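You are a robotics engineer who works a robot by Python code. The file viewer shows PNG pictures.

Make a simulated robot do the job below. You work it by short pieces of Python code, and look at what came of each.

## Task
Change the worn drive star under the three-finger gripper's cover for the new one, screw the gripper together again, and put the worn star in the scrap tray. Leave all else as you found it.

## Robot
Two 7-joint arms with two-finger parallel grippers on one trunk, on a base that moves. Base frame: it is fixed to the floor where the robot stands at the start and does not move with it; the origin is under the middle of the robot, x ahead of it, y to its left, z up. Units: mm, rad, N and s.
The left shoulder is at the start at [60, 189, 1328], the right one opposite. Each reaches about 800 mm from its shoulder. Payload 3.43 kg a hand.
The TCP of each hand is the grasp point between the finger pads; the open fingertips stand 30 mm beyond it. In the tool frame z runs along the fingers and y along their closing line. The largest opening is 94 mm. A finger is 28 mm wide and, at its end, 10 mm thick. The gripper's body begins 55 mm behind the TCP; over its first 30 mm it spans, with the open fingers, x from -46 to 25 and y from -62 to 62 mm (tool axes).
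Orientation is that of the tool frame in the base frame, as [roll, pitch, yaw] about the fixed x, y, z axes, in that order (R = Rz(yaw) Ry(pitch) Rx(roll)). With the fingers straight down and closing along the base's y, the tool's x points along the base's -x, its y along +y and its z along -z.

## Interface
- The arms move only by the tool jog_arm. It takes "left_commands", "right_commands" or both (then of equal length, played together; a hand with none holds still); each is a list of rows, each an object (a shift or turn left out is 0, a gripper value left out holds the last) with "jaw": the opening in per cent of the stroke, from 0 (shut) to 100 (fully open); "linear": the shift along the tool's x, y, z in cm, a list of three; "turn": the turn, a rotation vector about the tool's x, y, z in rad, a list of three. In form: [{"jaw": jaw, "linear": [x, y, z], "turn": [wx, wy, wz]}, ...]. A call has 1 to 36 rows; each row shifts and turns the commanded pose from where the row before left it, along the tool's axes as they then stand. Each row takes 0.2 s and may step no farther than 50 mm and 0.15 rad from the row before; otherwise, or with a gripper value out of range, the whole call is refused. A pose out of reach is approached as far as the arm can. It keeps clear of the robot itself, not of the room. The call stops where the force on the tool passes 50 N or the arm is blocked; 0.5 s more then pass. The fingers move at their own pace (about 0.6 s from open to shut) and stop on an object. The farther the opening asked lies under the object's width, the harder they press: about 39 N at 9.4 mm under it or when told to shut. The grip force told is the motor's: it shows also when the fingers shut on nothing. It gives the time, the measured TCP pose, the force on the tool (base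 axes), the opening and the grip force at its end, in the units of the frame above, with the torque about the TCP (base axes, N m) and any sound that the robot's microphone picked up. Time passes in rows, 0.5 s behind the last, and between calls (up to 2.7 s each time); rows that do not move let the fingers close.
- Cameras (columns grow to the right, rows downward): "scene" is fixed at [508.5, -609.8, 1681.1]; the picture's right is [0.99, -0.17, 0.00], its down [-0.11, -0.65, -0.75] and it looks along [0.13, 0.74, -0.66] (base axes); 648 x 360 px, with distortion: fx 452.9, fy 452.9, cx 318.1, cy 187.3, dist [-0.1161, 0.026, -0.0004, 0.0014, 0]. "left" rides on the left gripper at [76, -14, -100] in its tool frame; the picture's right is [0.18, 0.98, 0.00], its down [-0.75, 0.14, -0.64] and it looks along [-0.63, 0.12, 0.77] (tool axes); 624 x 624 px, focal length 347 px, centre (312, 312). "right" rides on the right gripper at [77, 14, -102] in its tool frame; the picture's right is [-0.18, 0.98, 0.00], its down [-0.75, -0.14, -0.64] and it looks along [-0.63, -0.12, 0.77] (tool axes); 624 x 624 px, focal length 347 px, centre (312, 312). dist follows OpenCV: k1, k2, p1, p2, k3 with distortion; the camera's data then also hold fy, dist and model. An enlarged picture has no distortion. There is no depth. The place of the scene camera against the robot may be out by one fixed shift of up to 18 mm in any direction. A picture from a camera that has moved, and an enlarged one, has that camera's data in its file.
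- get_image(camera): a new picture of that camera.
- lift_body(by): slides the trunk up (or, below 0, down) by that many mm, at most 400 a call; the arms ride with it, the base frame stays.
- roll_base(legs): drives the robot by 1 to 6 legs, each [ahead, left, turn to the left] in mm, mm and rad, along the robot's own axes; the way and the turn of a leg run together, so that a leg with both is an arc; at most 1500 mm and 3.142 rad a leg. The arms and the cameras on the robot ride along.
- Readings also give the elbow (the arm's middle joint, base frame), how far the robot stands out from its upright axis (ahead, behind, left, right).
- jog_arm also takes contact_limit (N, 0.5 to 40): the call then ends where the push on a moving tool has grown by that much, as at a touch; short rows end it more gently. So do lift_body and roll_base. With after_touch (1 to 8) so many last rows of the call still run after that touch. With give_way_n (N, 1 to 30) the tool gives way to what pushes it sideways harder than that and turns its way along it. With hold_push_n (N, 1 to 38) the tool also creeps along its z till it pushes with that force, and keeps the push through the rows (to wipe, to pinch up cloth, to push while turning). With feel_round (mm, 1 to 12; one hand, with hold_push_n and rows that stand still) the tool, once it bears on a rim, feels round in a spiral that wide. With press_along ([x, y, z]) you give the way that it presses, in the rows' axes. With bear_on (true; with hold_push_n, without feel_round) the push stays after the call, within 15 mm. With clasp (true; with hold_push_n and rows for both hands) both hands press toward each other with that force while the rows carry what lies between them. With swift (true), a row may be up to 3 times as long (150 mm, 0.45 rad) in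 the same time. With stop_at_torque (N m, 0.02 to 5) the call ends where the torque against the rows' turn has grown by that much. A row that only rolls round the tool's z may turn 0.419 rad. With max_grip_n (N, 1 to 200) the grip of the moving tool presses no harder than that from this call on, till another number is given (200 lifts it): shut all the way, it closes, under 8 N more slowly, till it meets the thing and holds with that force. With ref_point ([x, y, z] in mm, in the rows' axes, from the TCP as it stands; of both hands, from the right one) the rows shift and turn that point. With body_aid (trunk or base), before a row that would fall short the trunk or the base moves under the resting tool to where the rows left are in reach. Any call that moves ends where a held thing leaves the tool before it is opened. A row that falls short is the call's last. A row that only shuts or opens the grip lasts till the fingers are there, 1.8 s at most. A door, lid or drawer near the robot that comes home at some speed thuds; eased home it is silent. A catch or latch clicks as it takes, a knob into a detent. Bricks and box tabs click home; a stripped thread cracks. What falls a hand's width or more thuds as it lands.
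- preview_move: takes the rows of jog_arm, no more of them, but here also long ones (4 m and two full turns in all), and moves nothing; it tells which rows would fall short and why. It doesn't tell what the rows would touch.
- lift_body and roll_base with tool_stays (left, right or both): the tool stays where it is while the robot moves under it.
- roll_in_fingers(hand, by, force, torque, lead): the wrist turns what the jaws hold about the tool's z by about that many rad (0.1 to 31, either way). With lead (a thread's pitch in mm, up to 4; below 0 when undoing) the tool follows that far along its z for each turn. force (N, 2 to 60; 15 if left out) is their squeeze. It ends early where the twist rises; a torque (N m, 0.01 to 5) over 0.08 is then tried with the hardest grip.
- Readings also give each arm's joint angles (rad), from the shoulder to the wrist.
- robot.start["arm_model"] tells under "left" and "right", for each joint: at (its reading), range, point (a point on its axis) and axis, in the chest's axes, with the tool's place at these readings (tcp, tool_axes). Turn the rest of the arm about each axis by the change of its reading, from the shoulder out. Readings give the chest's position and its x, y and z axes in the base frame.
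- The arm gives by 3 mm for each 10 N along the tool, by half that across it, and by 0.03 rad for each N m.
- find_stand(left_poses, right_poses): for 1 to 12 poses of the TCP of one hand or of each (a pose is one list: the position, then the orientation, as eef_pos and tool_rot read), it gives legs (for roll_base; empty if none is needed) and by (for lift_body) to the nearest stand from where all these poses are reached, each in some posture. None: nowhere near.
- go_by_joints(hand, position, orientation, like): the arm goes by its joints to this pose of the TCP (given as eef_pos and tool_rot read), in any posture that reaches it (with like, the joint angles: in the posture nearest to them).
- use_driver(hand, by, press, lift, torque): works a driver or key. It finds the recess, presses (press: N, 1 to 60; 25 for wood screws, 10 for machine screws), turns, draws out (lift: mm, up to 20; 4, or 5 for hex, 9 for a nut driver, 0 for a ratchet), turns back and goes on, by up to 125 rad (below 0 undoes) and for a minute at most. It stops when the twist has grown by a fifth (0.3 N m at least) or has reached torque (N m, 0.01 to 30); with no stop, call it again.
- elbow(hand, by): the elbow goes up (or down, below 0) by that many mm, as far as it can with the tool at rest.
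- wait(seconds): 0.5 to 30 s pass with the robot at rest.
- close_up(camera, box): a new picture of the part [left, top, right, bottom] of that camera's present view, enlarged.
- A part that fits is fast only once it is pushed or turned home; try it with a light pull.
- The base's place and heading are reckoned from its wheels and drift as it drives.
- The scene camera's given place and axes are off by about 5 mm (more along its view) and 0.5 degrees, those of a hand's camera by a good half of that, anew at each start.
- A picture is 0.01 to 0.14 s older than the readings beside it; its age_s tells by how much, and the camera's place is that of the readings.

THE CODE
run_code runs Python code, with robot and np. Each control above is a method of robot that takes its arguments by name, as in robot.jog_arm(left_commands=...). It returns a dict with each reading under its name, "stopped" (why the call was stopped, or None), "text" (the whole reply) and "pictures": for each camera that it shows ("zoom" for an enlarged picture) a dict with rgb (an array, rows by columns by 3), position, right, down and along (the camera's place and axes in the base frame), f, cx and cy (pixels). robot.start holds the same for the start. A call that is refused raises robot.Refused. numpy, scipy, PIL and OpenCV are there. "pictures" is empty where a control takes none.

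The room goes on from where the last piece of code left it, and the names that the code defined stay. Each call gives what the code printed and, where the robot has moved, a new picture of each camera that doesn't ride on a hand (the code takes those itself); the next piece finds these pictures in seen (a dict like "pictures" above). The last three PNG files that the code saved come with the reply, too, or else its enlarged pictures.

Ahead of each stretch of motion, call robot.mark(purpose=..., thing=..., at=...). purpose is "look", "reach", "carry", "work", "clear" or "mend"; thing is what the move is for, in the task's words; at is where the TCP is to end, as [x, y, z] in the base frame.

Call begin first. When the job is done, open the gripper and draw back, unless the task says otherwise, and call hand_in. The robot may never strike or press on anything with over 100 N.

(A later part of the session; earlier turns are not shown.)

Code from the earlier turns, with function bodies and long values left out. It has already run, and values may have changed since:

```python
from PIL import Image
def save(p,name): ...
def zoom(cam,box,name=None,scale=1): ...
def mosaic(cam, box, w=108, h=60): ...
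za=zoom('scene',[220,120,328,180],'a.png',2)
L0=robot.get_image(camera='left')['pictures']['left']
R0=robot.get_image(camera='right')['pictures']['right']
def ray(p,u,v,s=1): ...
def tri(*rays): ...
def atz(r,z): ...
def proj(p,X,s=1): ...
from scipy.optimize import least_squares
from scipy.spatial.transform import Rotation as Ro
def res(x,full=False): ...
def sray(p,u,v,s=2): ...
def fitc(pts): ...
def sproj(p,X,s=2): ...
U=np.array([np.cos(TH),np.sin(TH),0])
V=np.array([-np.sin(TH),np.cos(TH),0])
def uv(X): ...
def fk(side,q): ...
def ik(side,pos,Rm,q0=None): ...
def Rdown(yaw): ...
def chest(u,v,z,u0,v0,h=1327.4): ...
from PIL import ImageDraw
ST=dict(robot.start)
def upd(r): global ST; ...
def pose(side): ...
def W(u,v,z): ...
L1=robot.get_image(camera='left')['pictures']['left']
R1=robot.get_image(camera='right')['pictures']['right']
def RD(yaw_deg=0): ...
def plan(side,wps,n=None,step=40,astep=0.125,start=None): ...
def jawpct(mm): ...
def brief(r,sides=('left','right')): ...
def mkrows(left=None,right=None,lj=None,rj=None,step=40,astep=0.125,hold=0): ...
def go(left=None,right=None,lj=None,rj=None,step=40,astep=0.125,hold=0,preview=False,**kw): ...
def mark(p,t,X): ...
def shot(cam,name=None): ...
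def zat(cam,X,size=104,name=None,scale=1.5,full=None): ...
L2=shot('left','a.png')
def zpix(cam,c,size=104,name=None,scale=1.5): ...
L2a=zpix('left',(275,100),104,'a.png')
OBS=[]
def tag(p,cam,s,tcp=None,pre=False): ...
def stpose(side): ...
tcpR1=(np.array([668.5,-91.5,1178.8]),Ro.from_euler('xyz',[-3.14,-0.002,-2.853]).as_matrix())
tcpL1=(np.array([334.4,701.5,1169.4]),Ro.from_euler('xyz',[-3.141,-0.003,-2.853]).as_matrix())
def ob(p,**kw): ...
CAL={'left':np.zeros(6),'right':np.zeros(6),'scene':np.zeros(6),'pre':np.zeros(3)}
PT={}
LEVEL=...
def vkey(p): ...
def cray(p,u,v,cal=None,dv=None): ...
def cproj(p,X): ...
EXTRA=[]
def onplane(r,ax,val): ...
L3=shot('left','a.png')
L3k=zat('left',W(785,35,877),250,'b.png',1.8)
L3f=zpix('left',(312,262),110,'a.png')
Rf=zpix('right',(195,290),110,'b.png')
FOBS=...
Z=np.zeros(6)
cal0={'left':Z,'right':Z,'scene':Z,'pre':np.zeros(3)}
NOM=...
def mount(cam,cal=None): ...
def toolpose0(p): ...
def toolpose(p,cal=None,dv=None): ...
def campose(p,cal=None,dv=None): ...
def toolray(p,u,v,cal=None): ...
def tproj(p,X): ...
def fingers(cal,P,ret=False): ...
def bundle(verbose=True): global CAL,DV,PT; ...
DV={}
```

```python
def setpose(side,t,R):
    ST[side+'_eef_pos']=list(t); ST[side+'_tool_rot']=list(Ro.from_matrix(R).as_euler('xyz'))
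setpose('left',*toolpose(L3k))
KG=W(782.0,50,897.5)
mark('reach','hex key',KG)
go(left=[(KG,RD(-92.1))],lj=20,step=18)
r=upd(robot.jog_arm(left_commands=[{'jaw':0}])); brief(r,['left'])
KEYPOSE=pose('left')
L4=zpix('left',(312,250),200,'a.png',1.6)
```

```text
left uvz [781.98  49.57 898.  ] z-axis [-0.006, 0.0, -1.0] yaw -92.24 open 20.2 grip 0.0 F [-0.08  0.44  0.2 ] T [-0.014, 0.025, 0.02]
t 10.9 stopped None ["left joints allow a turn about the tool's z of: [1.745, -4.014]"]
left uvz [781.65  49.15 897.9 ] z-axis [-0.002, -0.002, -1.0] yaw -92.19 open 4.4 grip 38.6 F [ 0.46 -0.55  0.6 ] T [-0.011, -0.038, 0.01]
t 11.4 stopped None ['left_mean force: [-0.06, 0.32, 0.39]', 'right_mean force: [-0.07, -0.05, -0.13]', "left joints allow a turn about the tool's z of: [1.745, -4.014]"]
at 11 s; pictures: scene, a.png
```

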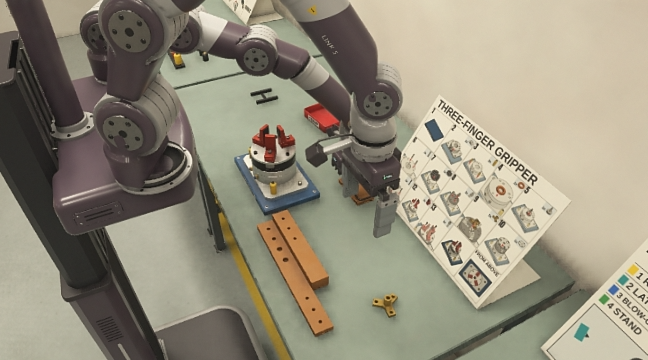

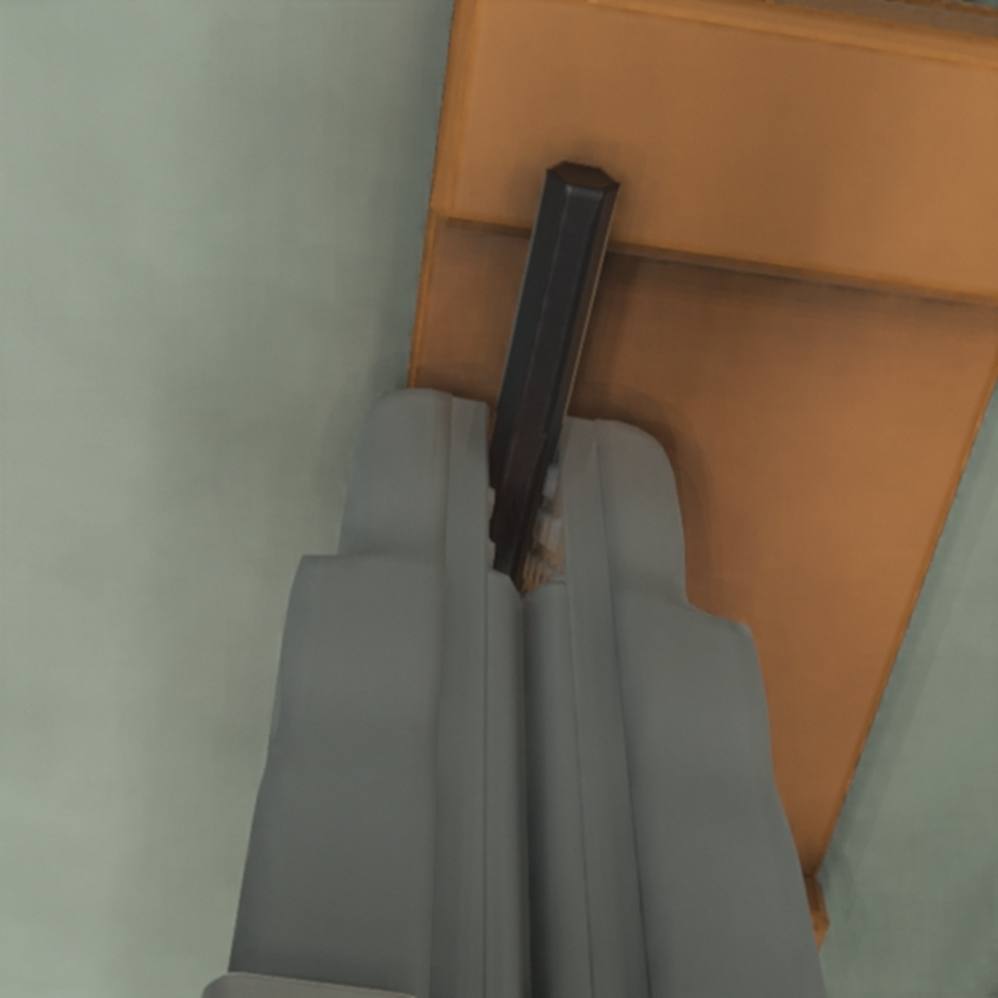

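```python
def Rax(ax,deg): return Ro.from_rotvec(np.array(ax)*np.radians(deg)).as_matrix()
RA=Rax(U,-45)@RD(-90); RB=Rax(U,45)@RD(0)
print(uv(RA[:,0]),uv(RA[:,2]),uv(RB[:,2]),uv(RB[:,0]))
PA=W(640,95,1105)
kax=PA+RA@np.array([0,0,23.9])
PB=kax+RA[:,0]*(-51); PBpre=PB-RB[:,2]*55
print(uv(PB),uv(PBpre))
lw=[(W(778,50,950),RD(-92)),(W(720,75,1050),Rax(U,-22)@RD(-91)),(PA,RA)]
rw=[(PBpre,RB)]
go(left=lw,right=rw,preview=True)
for s,p,R in(('left',PA,RA),('right',PBpre,RB),('right',PB,RB)):
    ch=np.array(ST['chest axes']).T; print(ik(s,ch.T@(p-ST['chest position']),ch.T@R))
```

```text
[ 0.    0.71 -0.71] [ 0.   -0.71 -0.71] [-0.    0.71 -0.71] [-1.  0.  0.]
[ 640.     42.04 1124.16] [ 640.      3.15 1163.05]
10 rows: every row is in reach
(array([-0.13,  0.19,  1.18,  1.35,  1.29,  0.82, -2.55]), np.float64(0.002529218443995883))
(array([ 0.15,  0.33,  0.6 ,  1.83,  1.09,  0.9 , -1.08]), np.float64(0.0011517843223884203))
(array([ 0.03,  0.37,  0.74,  1.72,  1.25,  0.84, -1.15]), np.float64(0.0015434521949854194))
at 11 s; pictures: scene
```

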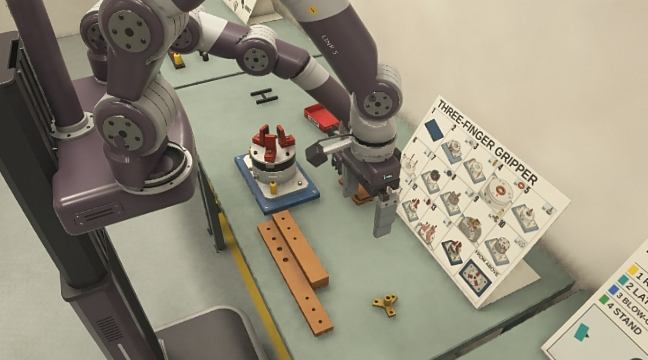

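```python
mark('carry','hex key',PA)
go(left=lw,right=rw,rj=30,step=32)
R2=shot('right','a.png'); R2k=zat('right',kax+RA[:,0]*(-25),170,'b.png',1.6)
```

```text
left uvz [ 639.32   96.85 1102.3 ] z-axis [0.002, -0.706, -0.708] yaw -90.24 open 4.4 grip 39.4 F [ 0.55  0.46 -0.5 ] T [-0.004, 0.022, 0.0]
right uvz [ 640.8     4.91 1162.9 ] z-axis [0.001, 0.704, -0.71] yaw 0.07 open 30.0 grip 0.1 F [ 0.26  0.55 -0.8 ] T [0.0, 0.0, 0.02]
t 14.8 stopped None ["left joints allow a turn about the tool's z of: [0.698, -5.934]", "right joints allow a turn about the tool's z of: [4.189, -1.92]"]
at 15 s; pictures: scene, a.png, b.png
```

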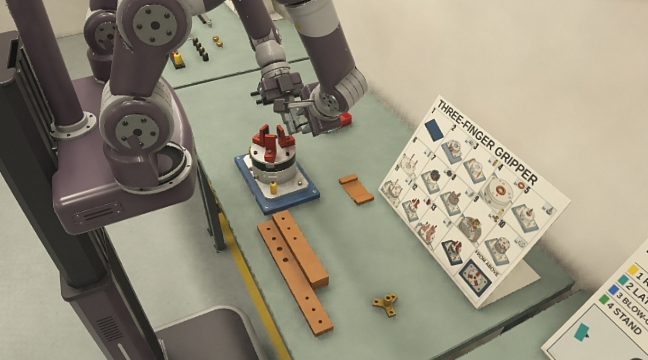

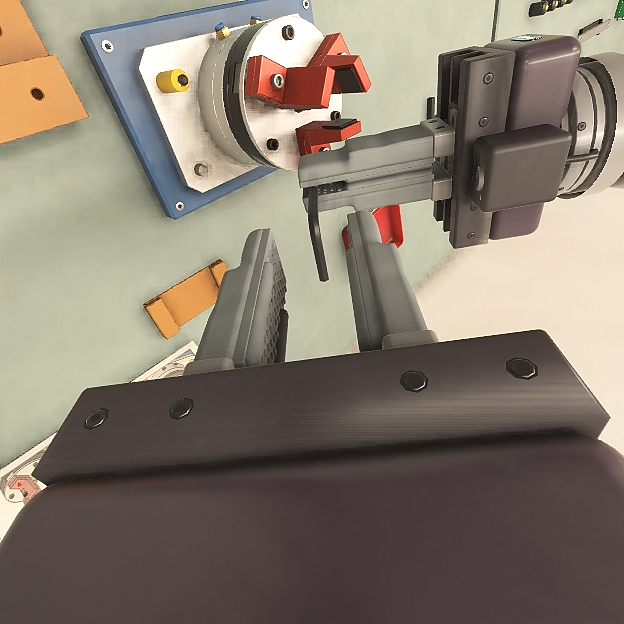

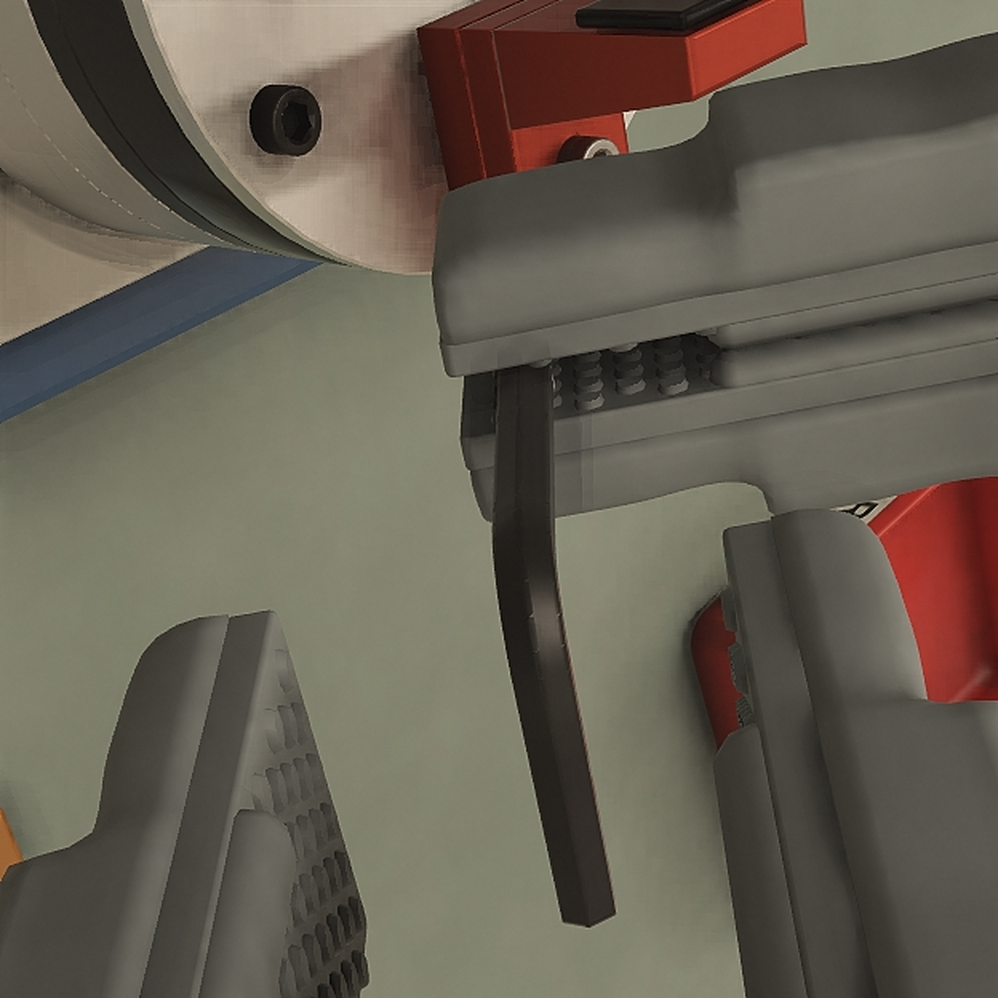

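```python
R2a=zpix('right',(275,75),150,'a.png',1.8); R2b=zpix('right',(110,125),220,'b.png',1.8); L5=shot('left','c.png')
```

```text
at 15 s; pictures: a.png, b.png, c.png
```

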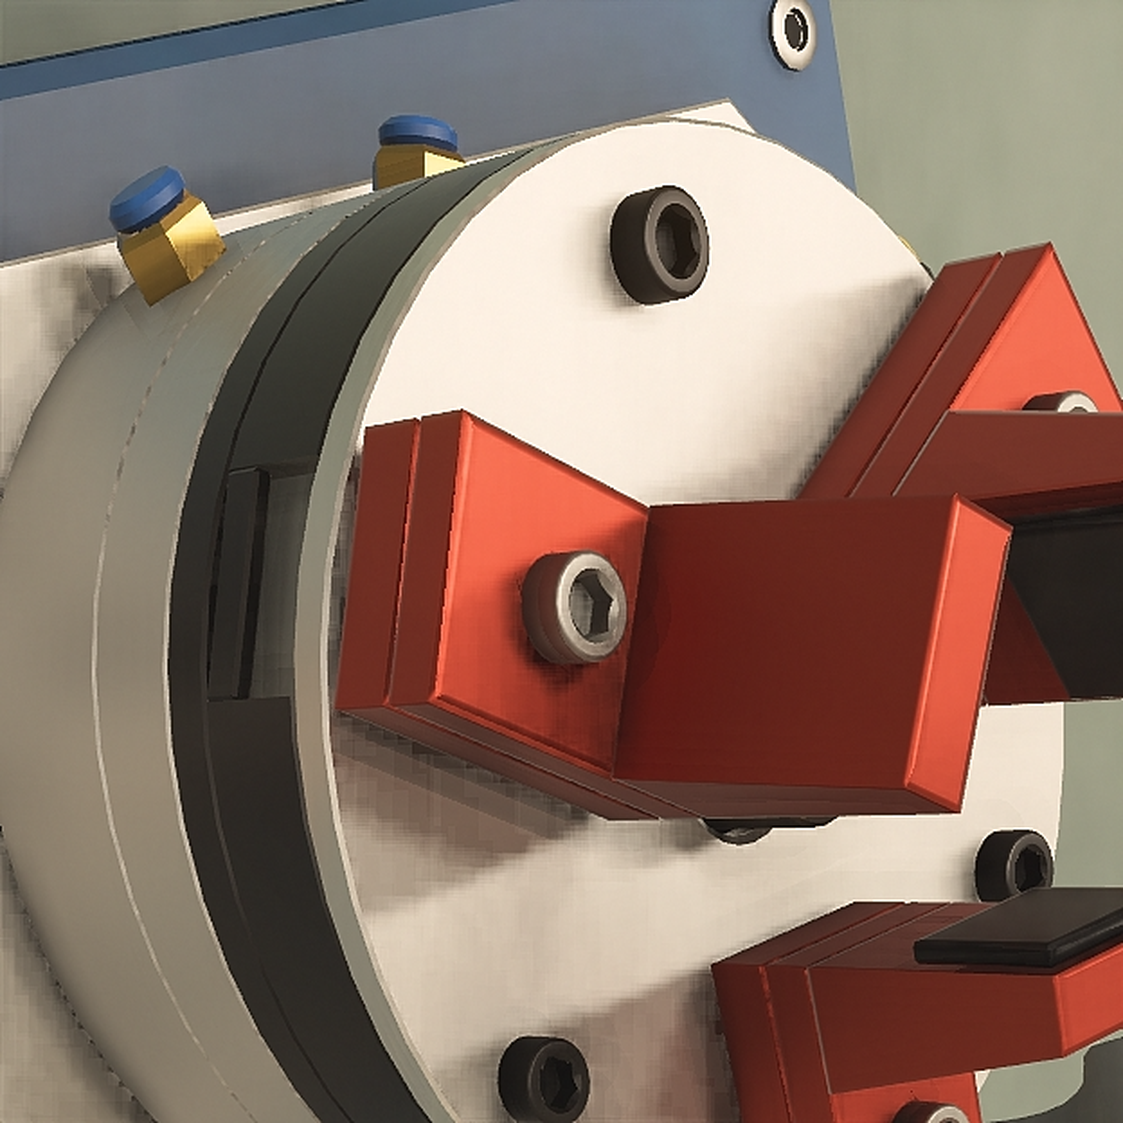

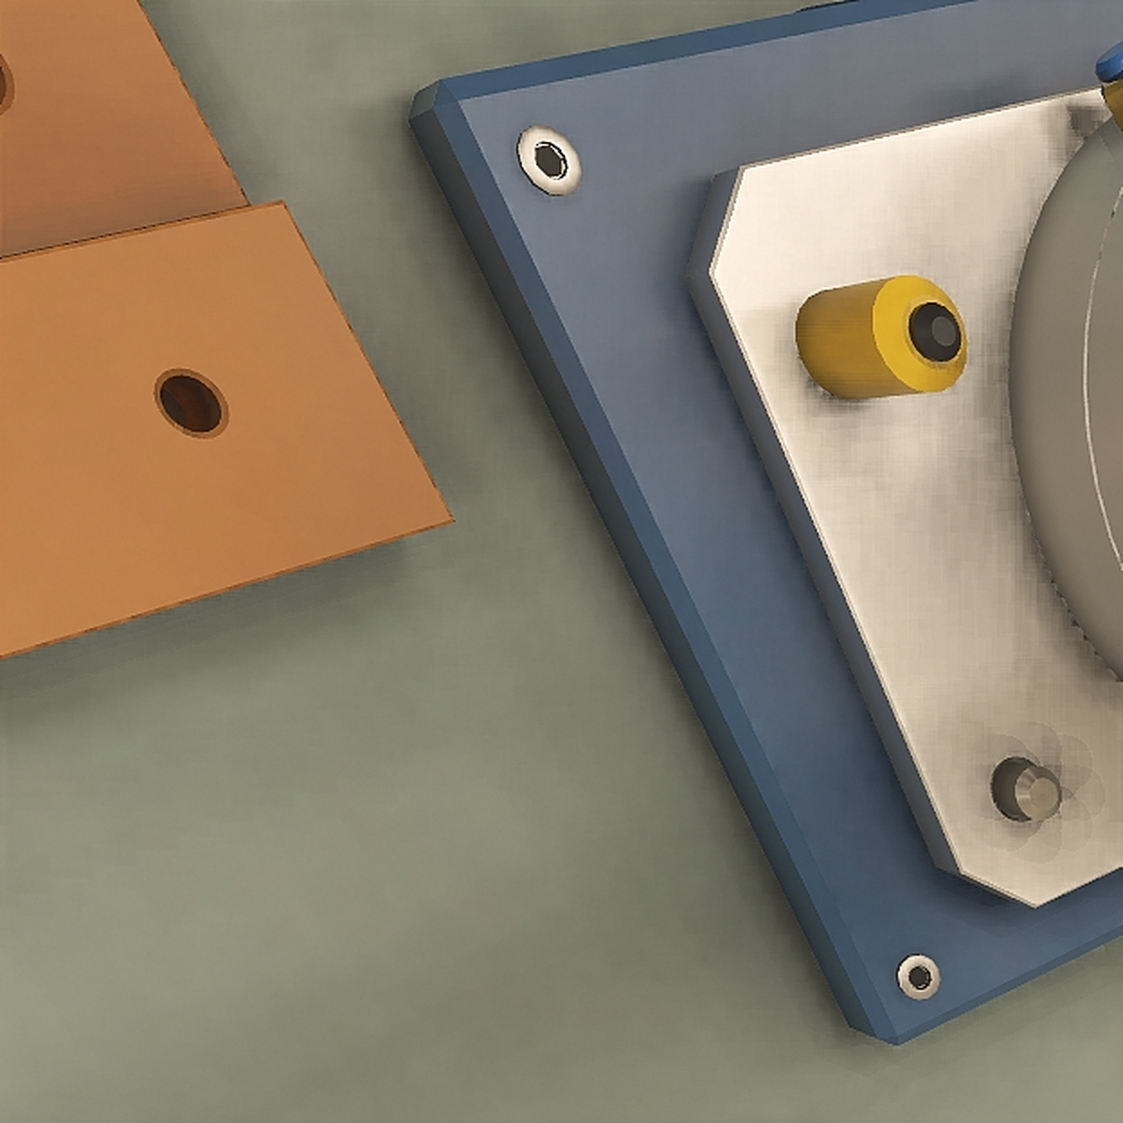

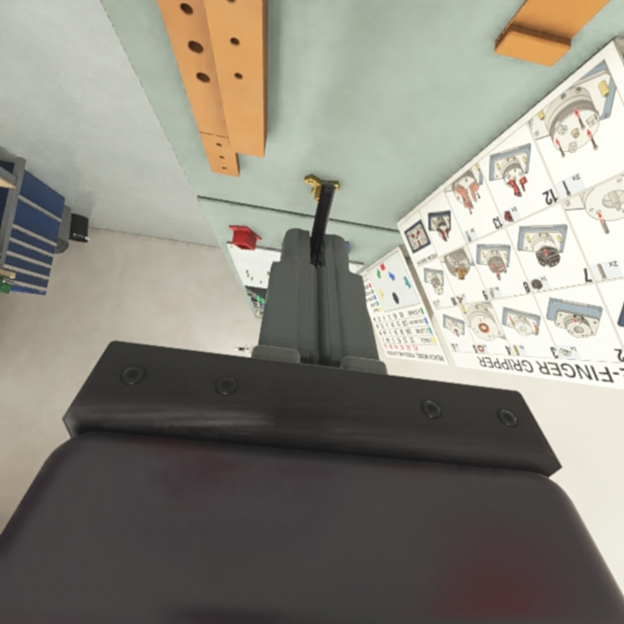

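```python
L5r=zpix('left',(225,90),180,'a.png',1.8); L5s=zpix('left',(570,125),108,'b.png',1.5); L5t=zpix('left',(470,285),108,'c.png',1.5)
```

```text
at 15 s; pictures: a.png, b.png, c.png
```

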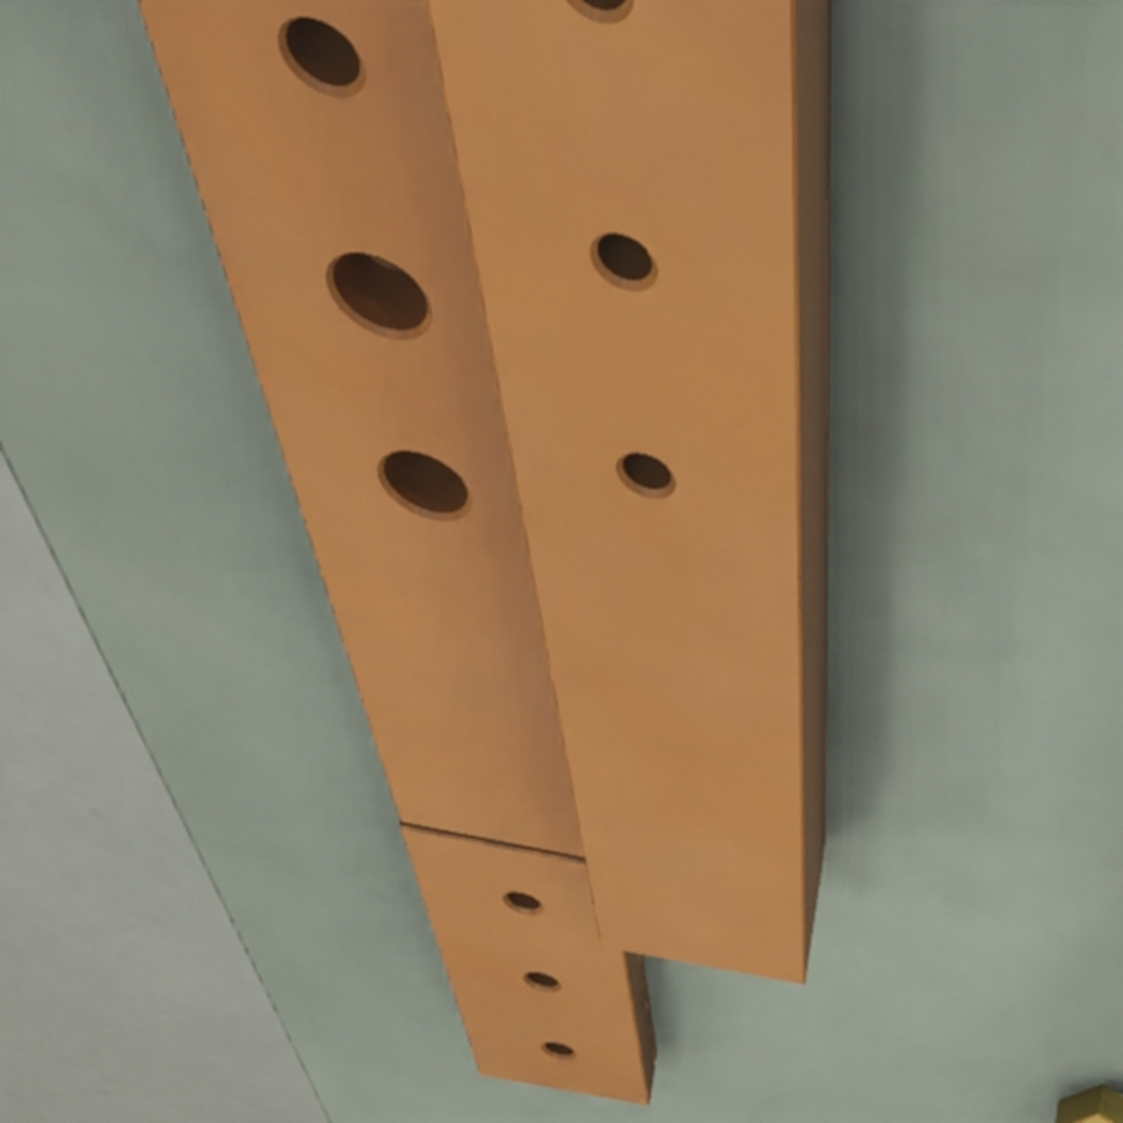

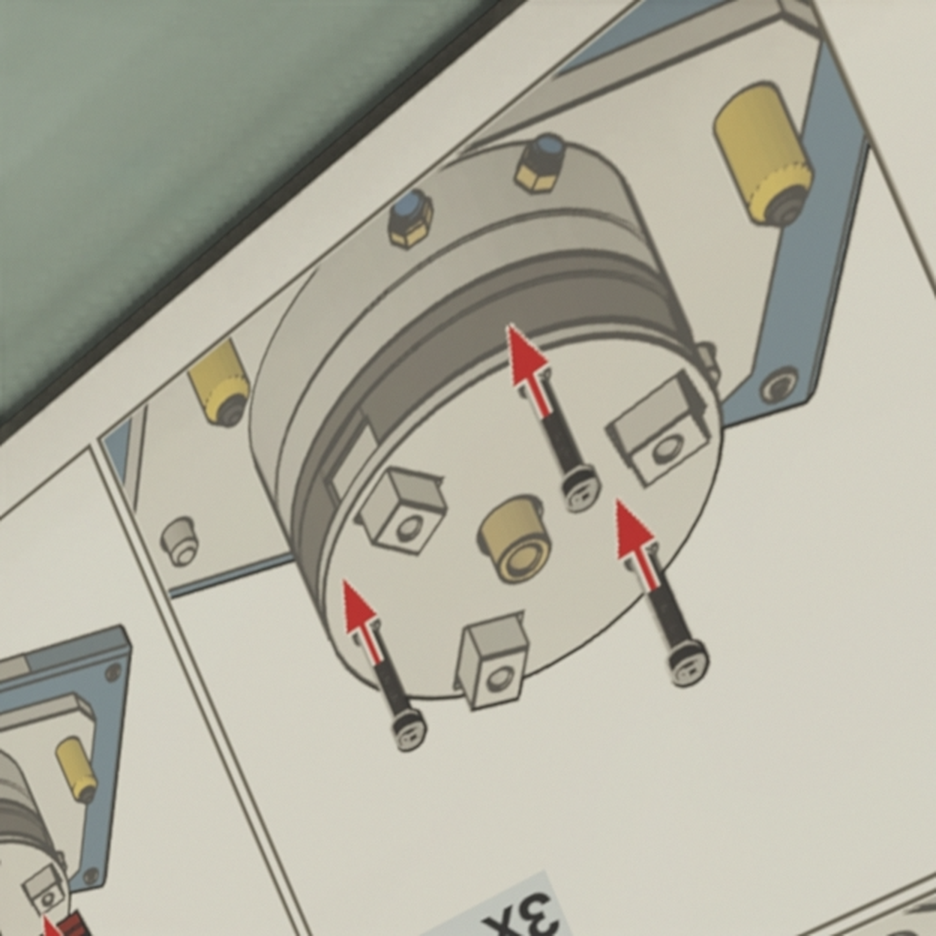

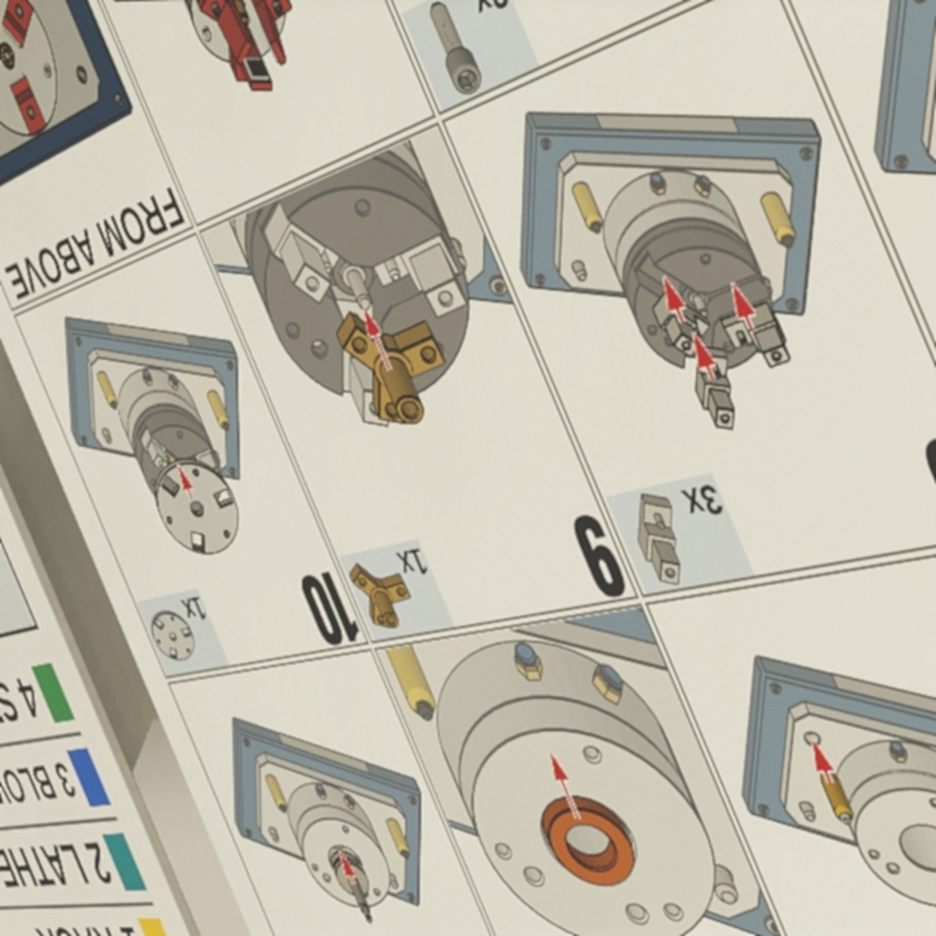

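```python
ob(R2a,C0=(678,241),J2=(592,605),C2=(1030,862),C1=(561,1080),Bnl=(795,32))
ob(R2b,Bnr=(549,160),Bfr=(919,977),hi1=(192,403))
ob(L5r,lo2=(322,56),hi2=(624,261),hi3=(646,474),e1=(522,902),e2=(542,981),e3=(558,1050))
FOBS+=[(R2k,273,610,1,-1,30),(R2k,367,984,-1,-1,30),(R2k,723,529,1,1,30)]
import time; t0=time.time(); bundle(); print(time.time()-t0, fingers(CAL,PT,True)[0])
tA,RAm=toolpose(L5r); tB,RBm=toolpose(R2a)
def AinB(X): return RBm.T@(tA+RAm@np.array(X,float)-tB)
print('tip in A',onplane(toolray(L4,583,175),2,23.9))
im=Image.fromarray(R2k['rgb']).resize((998,998),Image.LANCZOS); d=ImageDraw.Draw(im)
for X in [(-14,0,23.9),(-30,0,23.9),(-46,0,23.9),(-56,10,23.9),(-56,31,23.9),(-14.2,2.9,30),(-14.2,-2.9,30)]:
    q=tproj(R2k,AinB(X)); print(X,AinB(X)); d.ellipse([q[0]-3,q[1]-3,q[0]+3,q[1]+3],outline='yellow')
im.save('a.png')
```

```text
cost 80.2 n 129
left [ -0.31  -0.52 -10.14] [-0.74  2.9  -0.06]
right [-0.52  2.25  0.07] [ 0.32 -2.59  3.43]
scene [-12.69  -3.25  11.9 ] [-6.6  -3.47  4.  ]
pre [-2.   -1.79  1.57] []
big [('C2', 'scene', [-0.8, 0.14]), ('C2', 'right', [0.04, 0.7])]
dv [('l', 0.3, 0.9), ('l', 0.29, 0.5), ('l', 0.49, 0.7), ('l', 0.24, 0.8), ('l', 1.07, 0.4), ('r', 0.27, 0.7), ('r', 0.49, 0.7), ('r', 0.49, 1.3)]
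Bnl [549.25 298.31 880.81]; C0 [568.2  185.24 973.95]; C1 [641.51 143.2  973.97]; C2 [641.07 227.61 974.04]; J2 [594.96 146.89 993.71]; J0 [661.41 185.53 993.78]; J1 [594.53 223.61 993.77]; Bnr [549.41  72.45 880.81]; Bfr [685.45  72.85 880.88]; mark [781.46  40.09 876.96]; hi1 [567.48   5.64 891.63]; hi2 [567.58 -30.24 891.66]; hi3 [567.67 -66.22 891.64]; lo1 [527.46   5.54 873.62]; lo2 [527.53 -30.4  873.65]; e1 [ 527.8  -219.26  874.78]; e2 [ 528.01 -251.27  874.79]; e3 [ 527.97 -283.19  874.76]; s1 [ 658.88 -288.12  868.71]; s2 [ 698.24 -293.59  868.73]; s3 [ 673.72 -325.02  868.7 ]; shub [ 676.83 -302.32  889.82]; Bfl [684.94 298.64 880.85]; 
5.8818581104278564 [14.69  1.   29.6 ]
tip in A [37.41 -0.04 23.9 ]
(-14, 0, 23.9) [ 2.19 -0.99 93.29]
(-30, 0, 23.9) [ 2.2  -1.05 77.29]
(-46, 0, 23.9) [ 2.22 -1.11 61.29]
(-56, 10, 23.9) [-7.77 -1.15 51.28]
(-56, 31, 23.9) [-28.77  -1.16  51.26]
(-14.2, 2.9, 30) [-0.71 -7.09 93.11]
(-14.2, -2.9, 30) [ 5.09 -7.09 93.11]
at 15 s; pictures: a.png
```

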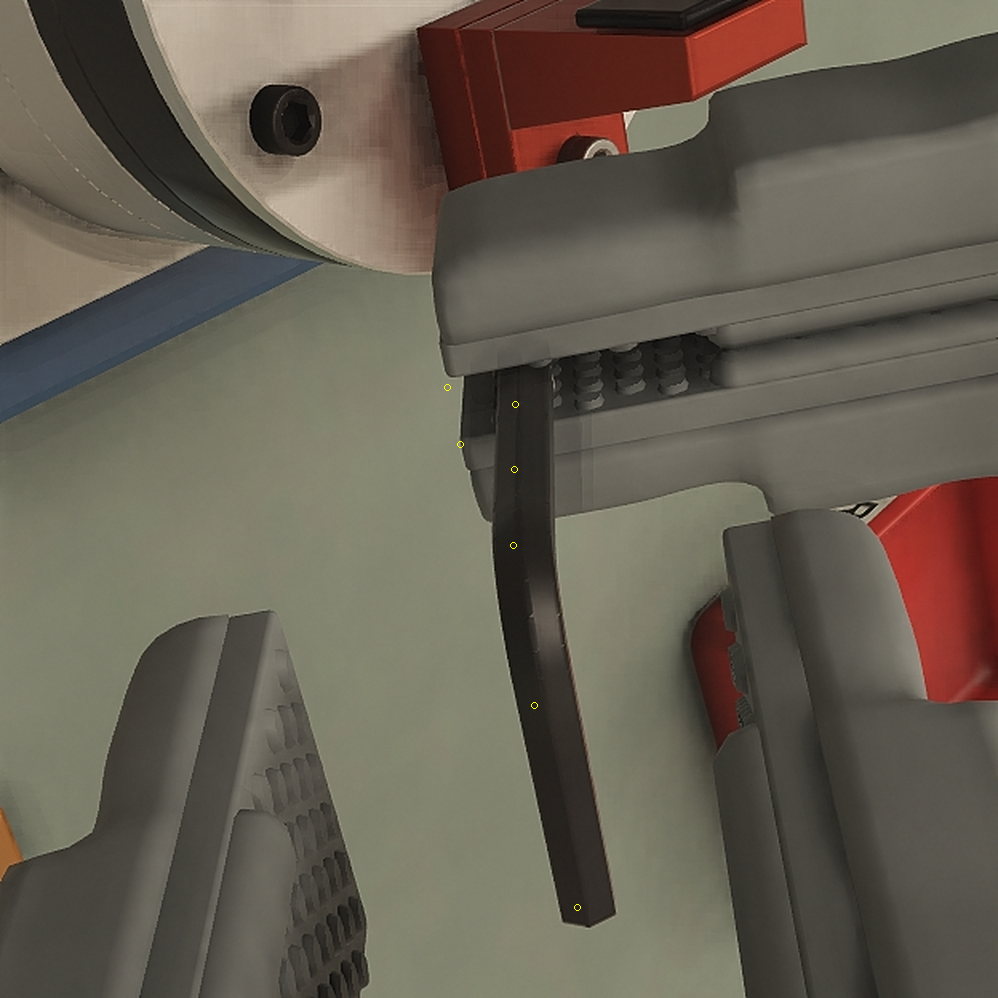

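```python
def rel(side,d,R=None):
    p,Rm=pose(side); return (p+Rm@np.array(d,float),R if R is not None else Rm)
w=rel('right',[2.9,0.1,56.5])
mark('reach','hex key',w[0])
go(right=[w],rj=22,step=18)
r=upd(robot.jog_arm(right_commands=[{'jaw':0}])); brief(r)
R3=zpix('right',(312,250),200,'a.png',1.6)
HAND=(pose('left'),pose('right'))
```

```text
right uvz [ 637.91   45.15 1122.1 ] z-axis [-0.004, 0.705, -0.709] yaw 0.24 open 22.1 grip 0.1 F [-0.45  0.24  1.2 ] T [-0.018, -0.026, 0.02]
t 16.2 stopped None ["right joints allow a turn about the tool's z of: [4.189, -2.094]"]
left uvz [ 639.54   96.89 1102.2 ] z-axis [0.003, -0.707, -0.707] yaw -90.47 open 4.4 grip 39.1 F [-0.56 -1.19  0.8 ] T [0.019, -0.006, -0.05]
right uvz [ 637.77   44.67 1122.5 ] z-axis [0.005, 0.704, -0.71] yaw -0.39 open 8.0 grip 39.1 F [0.84 0.38 0.3 ] T [0.008, 0.029, 0.0]
t 16.8 stopped None ['left_mean force: [-0.27, -0.41, -0.32]', 'right_mean force: [0.31, 0.25, 0.08]', "right joints allow a turn about the tool's z of: [4.189, -2.094]"]
at 17 s; pictures: scene, a.png
```

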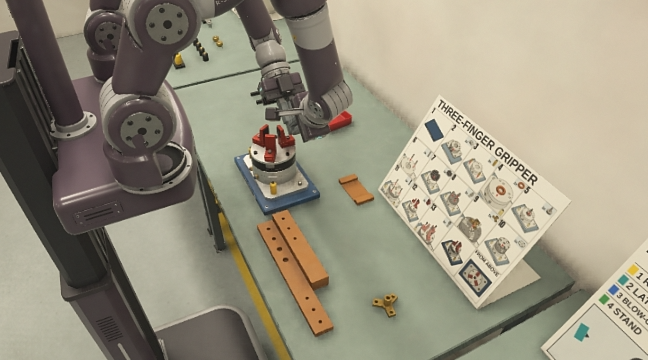

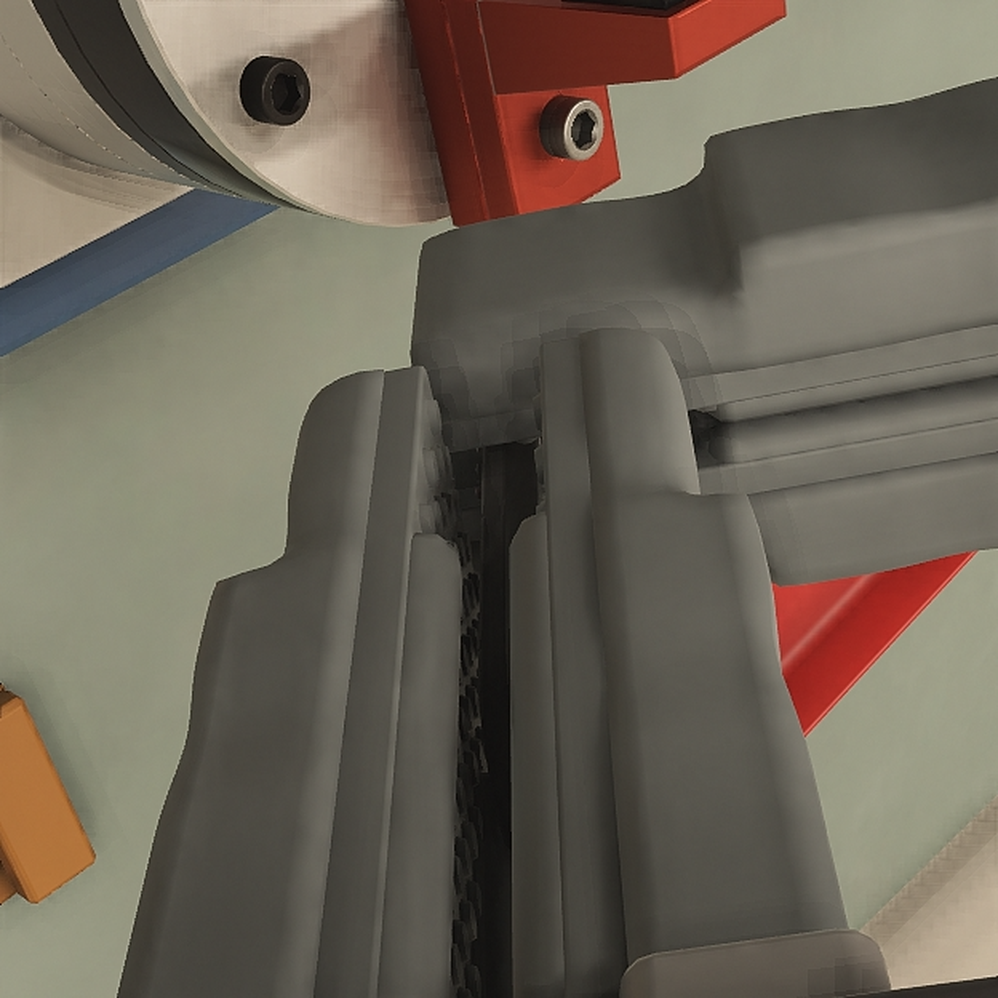

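```python
for nm,p,px,y in [('rib root front',Rf,(345,352),-47.8),('rib top front',Rf,(425,385),-45),('far rib root',Rf,(545,725),-47.8),('far rib top',Rf,(612,755),-45),('tip',Rf,(495,52),-47.8)]:
    print(nm,onplane(toolray(p,*px),1,y))
for nm,p,px,x in [('rib root',L3f,(162,442),14.2),('rib top',L3f,(200,455),13),('rib top2',L3f,(218,492),13),('tip',L3f,(199,159),14.2)]:
    print(nm,onplane(toolray(p,*px),0,x))
tA,RAm=toolpose(L5r); tB,RBm=toolpose(R2a)
for nm,px in [('A rib front',(712,343)),('A rib front2',(712,370)),('A tip',(449,377))]:
    o,d=cray(R2k,*px); print(nm,onplane((RAm.T@(o-tA),RAm.T@d),0,-14.2))
```

```text
rib root front [ 14.18 -47.8    3.77]
rib top front [ 12.02 -45.     3.58]
far rib root [ -8.06 -47.8    4.2 ]
far rib top [-10.   -45.     3.57]
tip [ 14.53 -47.8   30.03]
rib root [ 14.2  -15.72   3.37]
rib top [ 13.   -13.99   4.74]
rib top2 [ 13.   -13.01   1.99]
tip [ 14.2  -15.96  30.53]
A rib front [-14.2   -2.34   4.33]
A rib front2 [-14.2    0.22   4.66]
A tip [-14.2   -3.87  29.66]
at 17 s; pictures: none, as the robot has not moved
```

```python
w=rel('right',[0,0,-13])
mark('mend','hex key',w[0])
r=upd(robot.jog_arm(right_commands=[{'jaw':jawpct(14)},{'linear':[0,0,-0.7]},{'linear':[0,0,-0.6]},{'linear':[0,0,0]},{'jaw':0}])); brief(r)
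R3=zpix('right',(312,250),200,'a.png',1.6)
HAND=(pose('left'),pose('right'))
```

```text
left uvz [ 639.75   97.24 1102.4 ] z-axis [0.004, -0.706, -0.708] yaw -90.01 open 4.4 grip 39.2 F [ 0.98  0.13 -0.7 ] T [0.028, 0.023, -0.03]
right uvz [ 637.24   36.49 1133.1 ] z-axis [-0.003, 0.704, -0.71] yaw 0.13 open 4.6 grip 39.5 F [-0.86 -0.79 -0.8 ] T [-0.052, -0.037, 0.0]
t 18.6 stopped None ['left_mean force: [0.02, 0.06, 0.18]', 'right_mean force: [0.13, -0.18, 0.26]', "right joints allow a turn about the tool's z of: [4.189, -2.094]"]
at 19 s; pictures: scene, a.png
```

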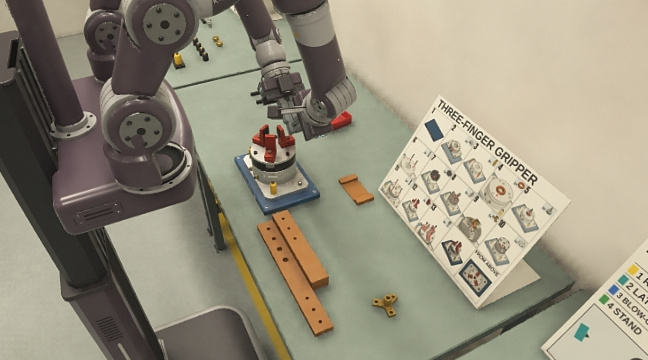

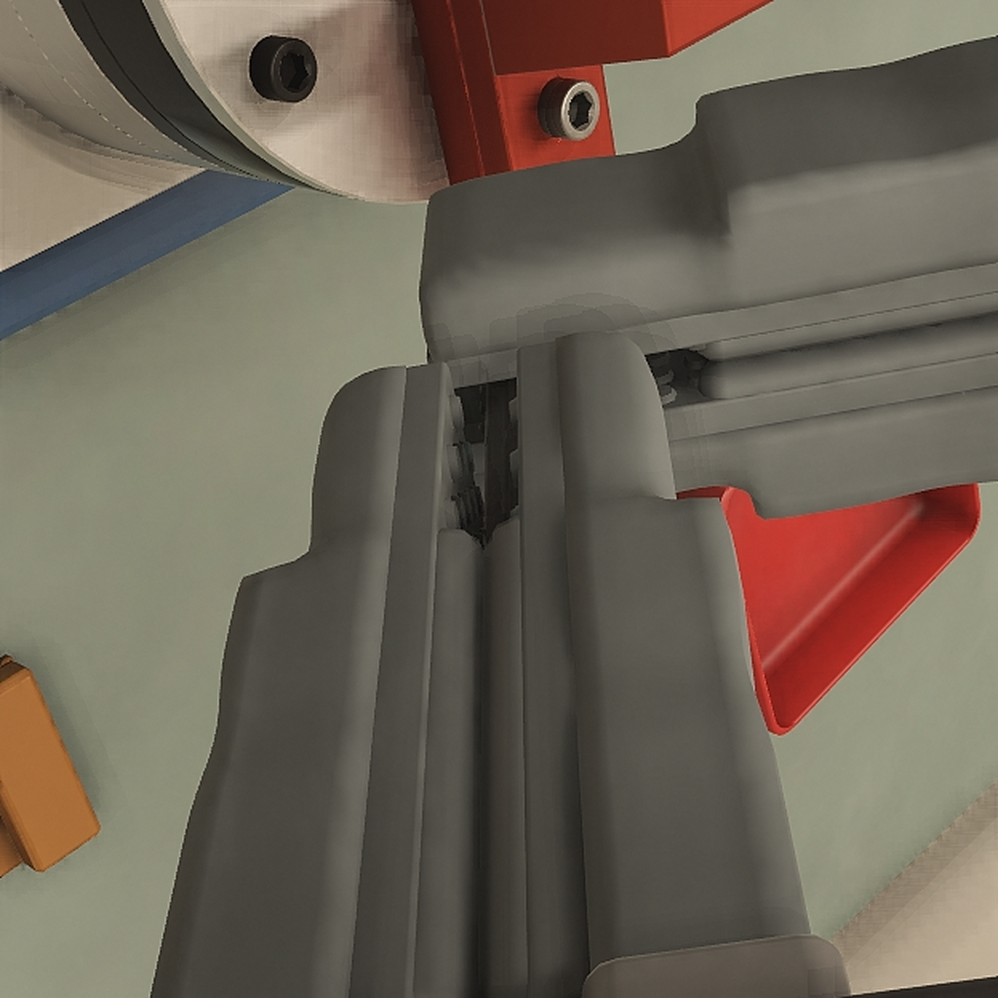

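```python
OBS[:]=[o for o in OBS if not (o[1] is za and o[0] in('C2','J1'))]
OBS[:]=[o for o in OBS if not (o[1] is R2a and o[0]=='C2')]
bundle()
KT=np.array([0,0,101.7])
pA,RAc=pose('left')
LW=(W(620,400,1120),Rax(U,-25)@RD(-90))
lrows=[{'jaw':jawpct(40)},{'linear':[0,0,0]}]+plan('left',[(pA-RAc[:,2]*50,RAc),LW])
lrows[5]['jaw']=100
tgt=PT['J2']+[0,0,16+KT[2]]
rrows=[{'linear':[0,0,0]}]*6+plan('right',[(tgt+[0,0,22]-V*15,RD(0)),(tgt,RD(0))],step=30)
N=max(len(lrows),len(rrows)); pad=lambda r,N:r+[{'linear':[0,0,0]}]*(N-len(r))
lrows,rrows=pad(lrows,N),pad(rrows,N)
print(robot.preview_move(left_commands=lrows,right_commands=rrows)['text'],N)
mark('carry','hex key',tgt)
r=upd(robot.jog_arm(left_commands=lrows,right_commands=rrows)); brief(r)
L6=shot('left','a.png'); R4=shot('right'); R4z=zat('right',PT['J2']+[0,0,15],150,'b.png',1.6); L6z=zat('left',PT['J2']+[0,0,25],130,'c.png',1.6)
```

```text
cost 69.8 n 123
left [ -0.32  -0.49 -10.17] [-0.69  2.88  0.51]
right [-0.52  2.32  0.19] [ 0.89 -2.56  3.19]
scene [-12.46  -3.39  12.06] [-6.66 -3.16  4.01]
pre [-1.91 -2.05  2.34] []
big []
dv [('l', 0.31, 0.8), ('l', 0.29, 0.6), ('l', 0.56, 0.5), ('l', 0.19, 0.7), ('l', 1.09, 0.4), ('r', 0.27, 0.7), ('r', 0.4, 0.7), ('r', 0.45, 1.4)]
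Bnl [549.11 298.3  880.75]; C0 [568.18 185.3  973.81]; C1 [641.48 143.19 973.86]; J2 [594.92 146.9  993.63]; J0 [661.46 185.5  993.7 ]; Bnr [549.38  72.45 880.75]; Bfr [685.39  72.86 880.82]; mark [781.42  40.03 876.89]; hi1 [567.49   5.66 891.53]; hi2 [567.58 -30.23 891.56]; hi3 [567.68 -66.21 891.54]; lo1 [527.44   5.54 873.52]; lo2 [527.53 -30.39 873.55]; e1 [ 527.78 -219.29  874.64]; e2 [ 528.   -251.29  874.65]; e3 [ 527.97 -283.22  874.63]; s1 [ 658.91 -288.15  868.5 ]; s2 [ 698.28 -293.62  868.53]; s3 [ 673.76 -325.06  868.5 ]; shub [ 676.88 -302.35  889.62]; Bfl [684.91 298.63 880.79]; 
every row is in reach 16
left uvz [ 621.67  399.03 1121.2 ] z-axis [-0.007, -0.427, -0.904] yaw -89.89 open 94.0 grip 0.0 F [-0.32  1.03  0.  ] T [-0.028, -0.023, 0.01]
right uvz [ 595.61  146.45 1110.8 ] z-axis [-0.004, 0.005, -1.0] yaw -0.45 open 4.5 grip 39.1 F [ 0.8  -0.13 -0.1 ] T [-0.007, 0.012, 0.02]
t 23.3 stopped None ["left joints allow a turn about the tool's z of: [0.524, -5.585]", "right joints allow a turn about the tool's z of: [2.269, -3.665]"]
at 23 s; pictures: scene, a.png, b.png, c.png
```

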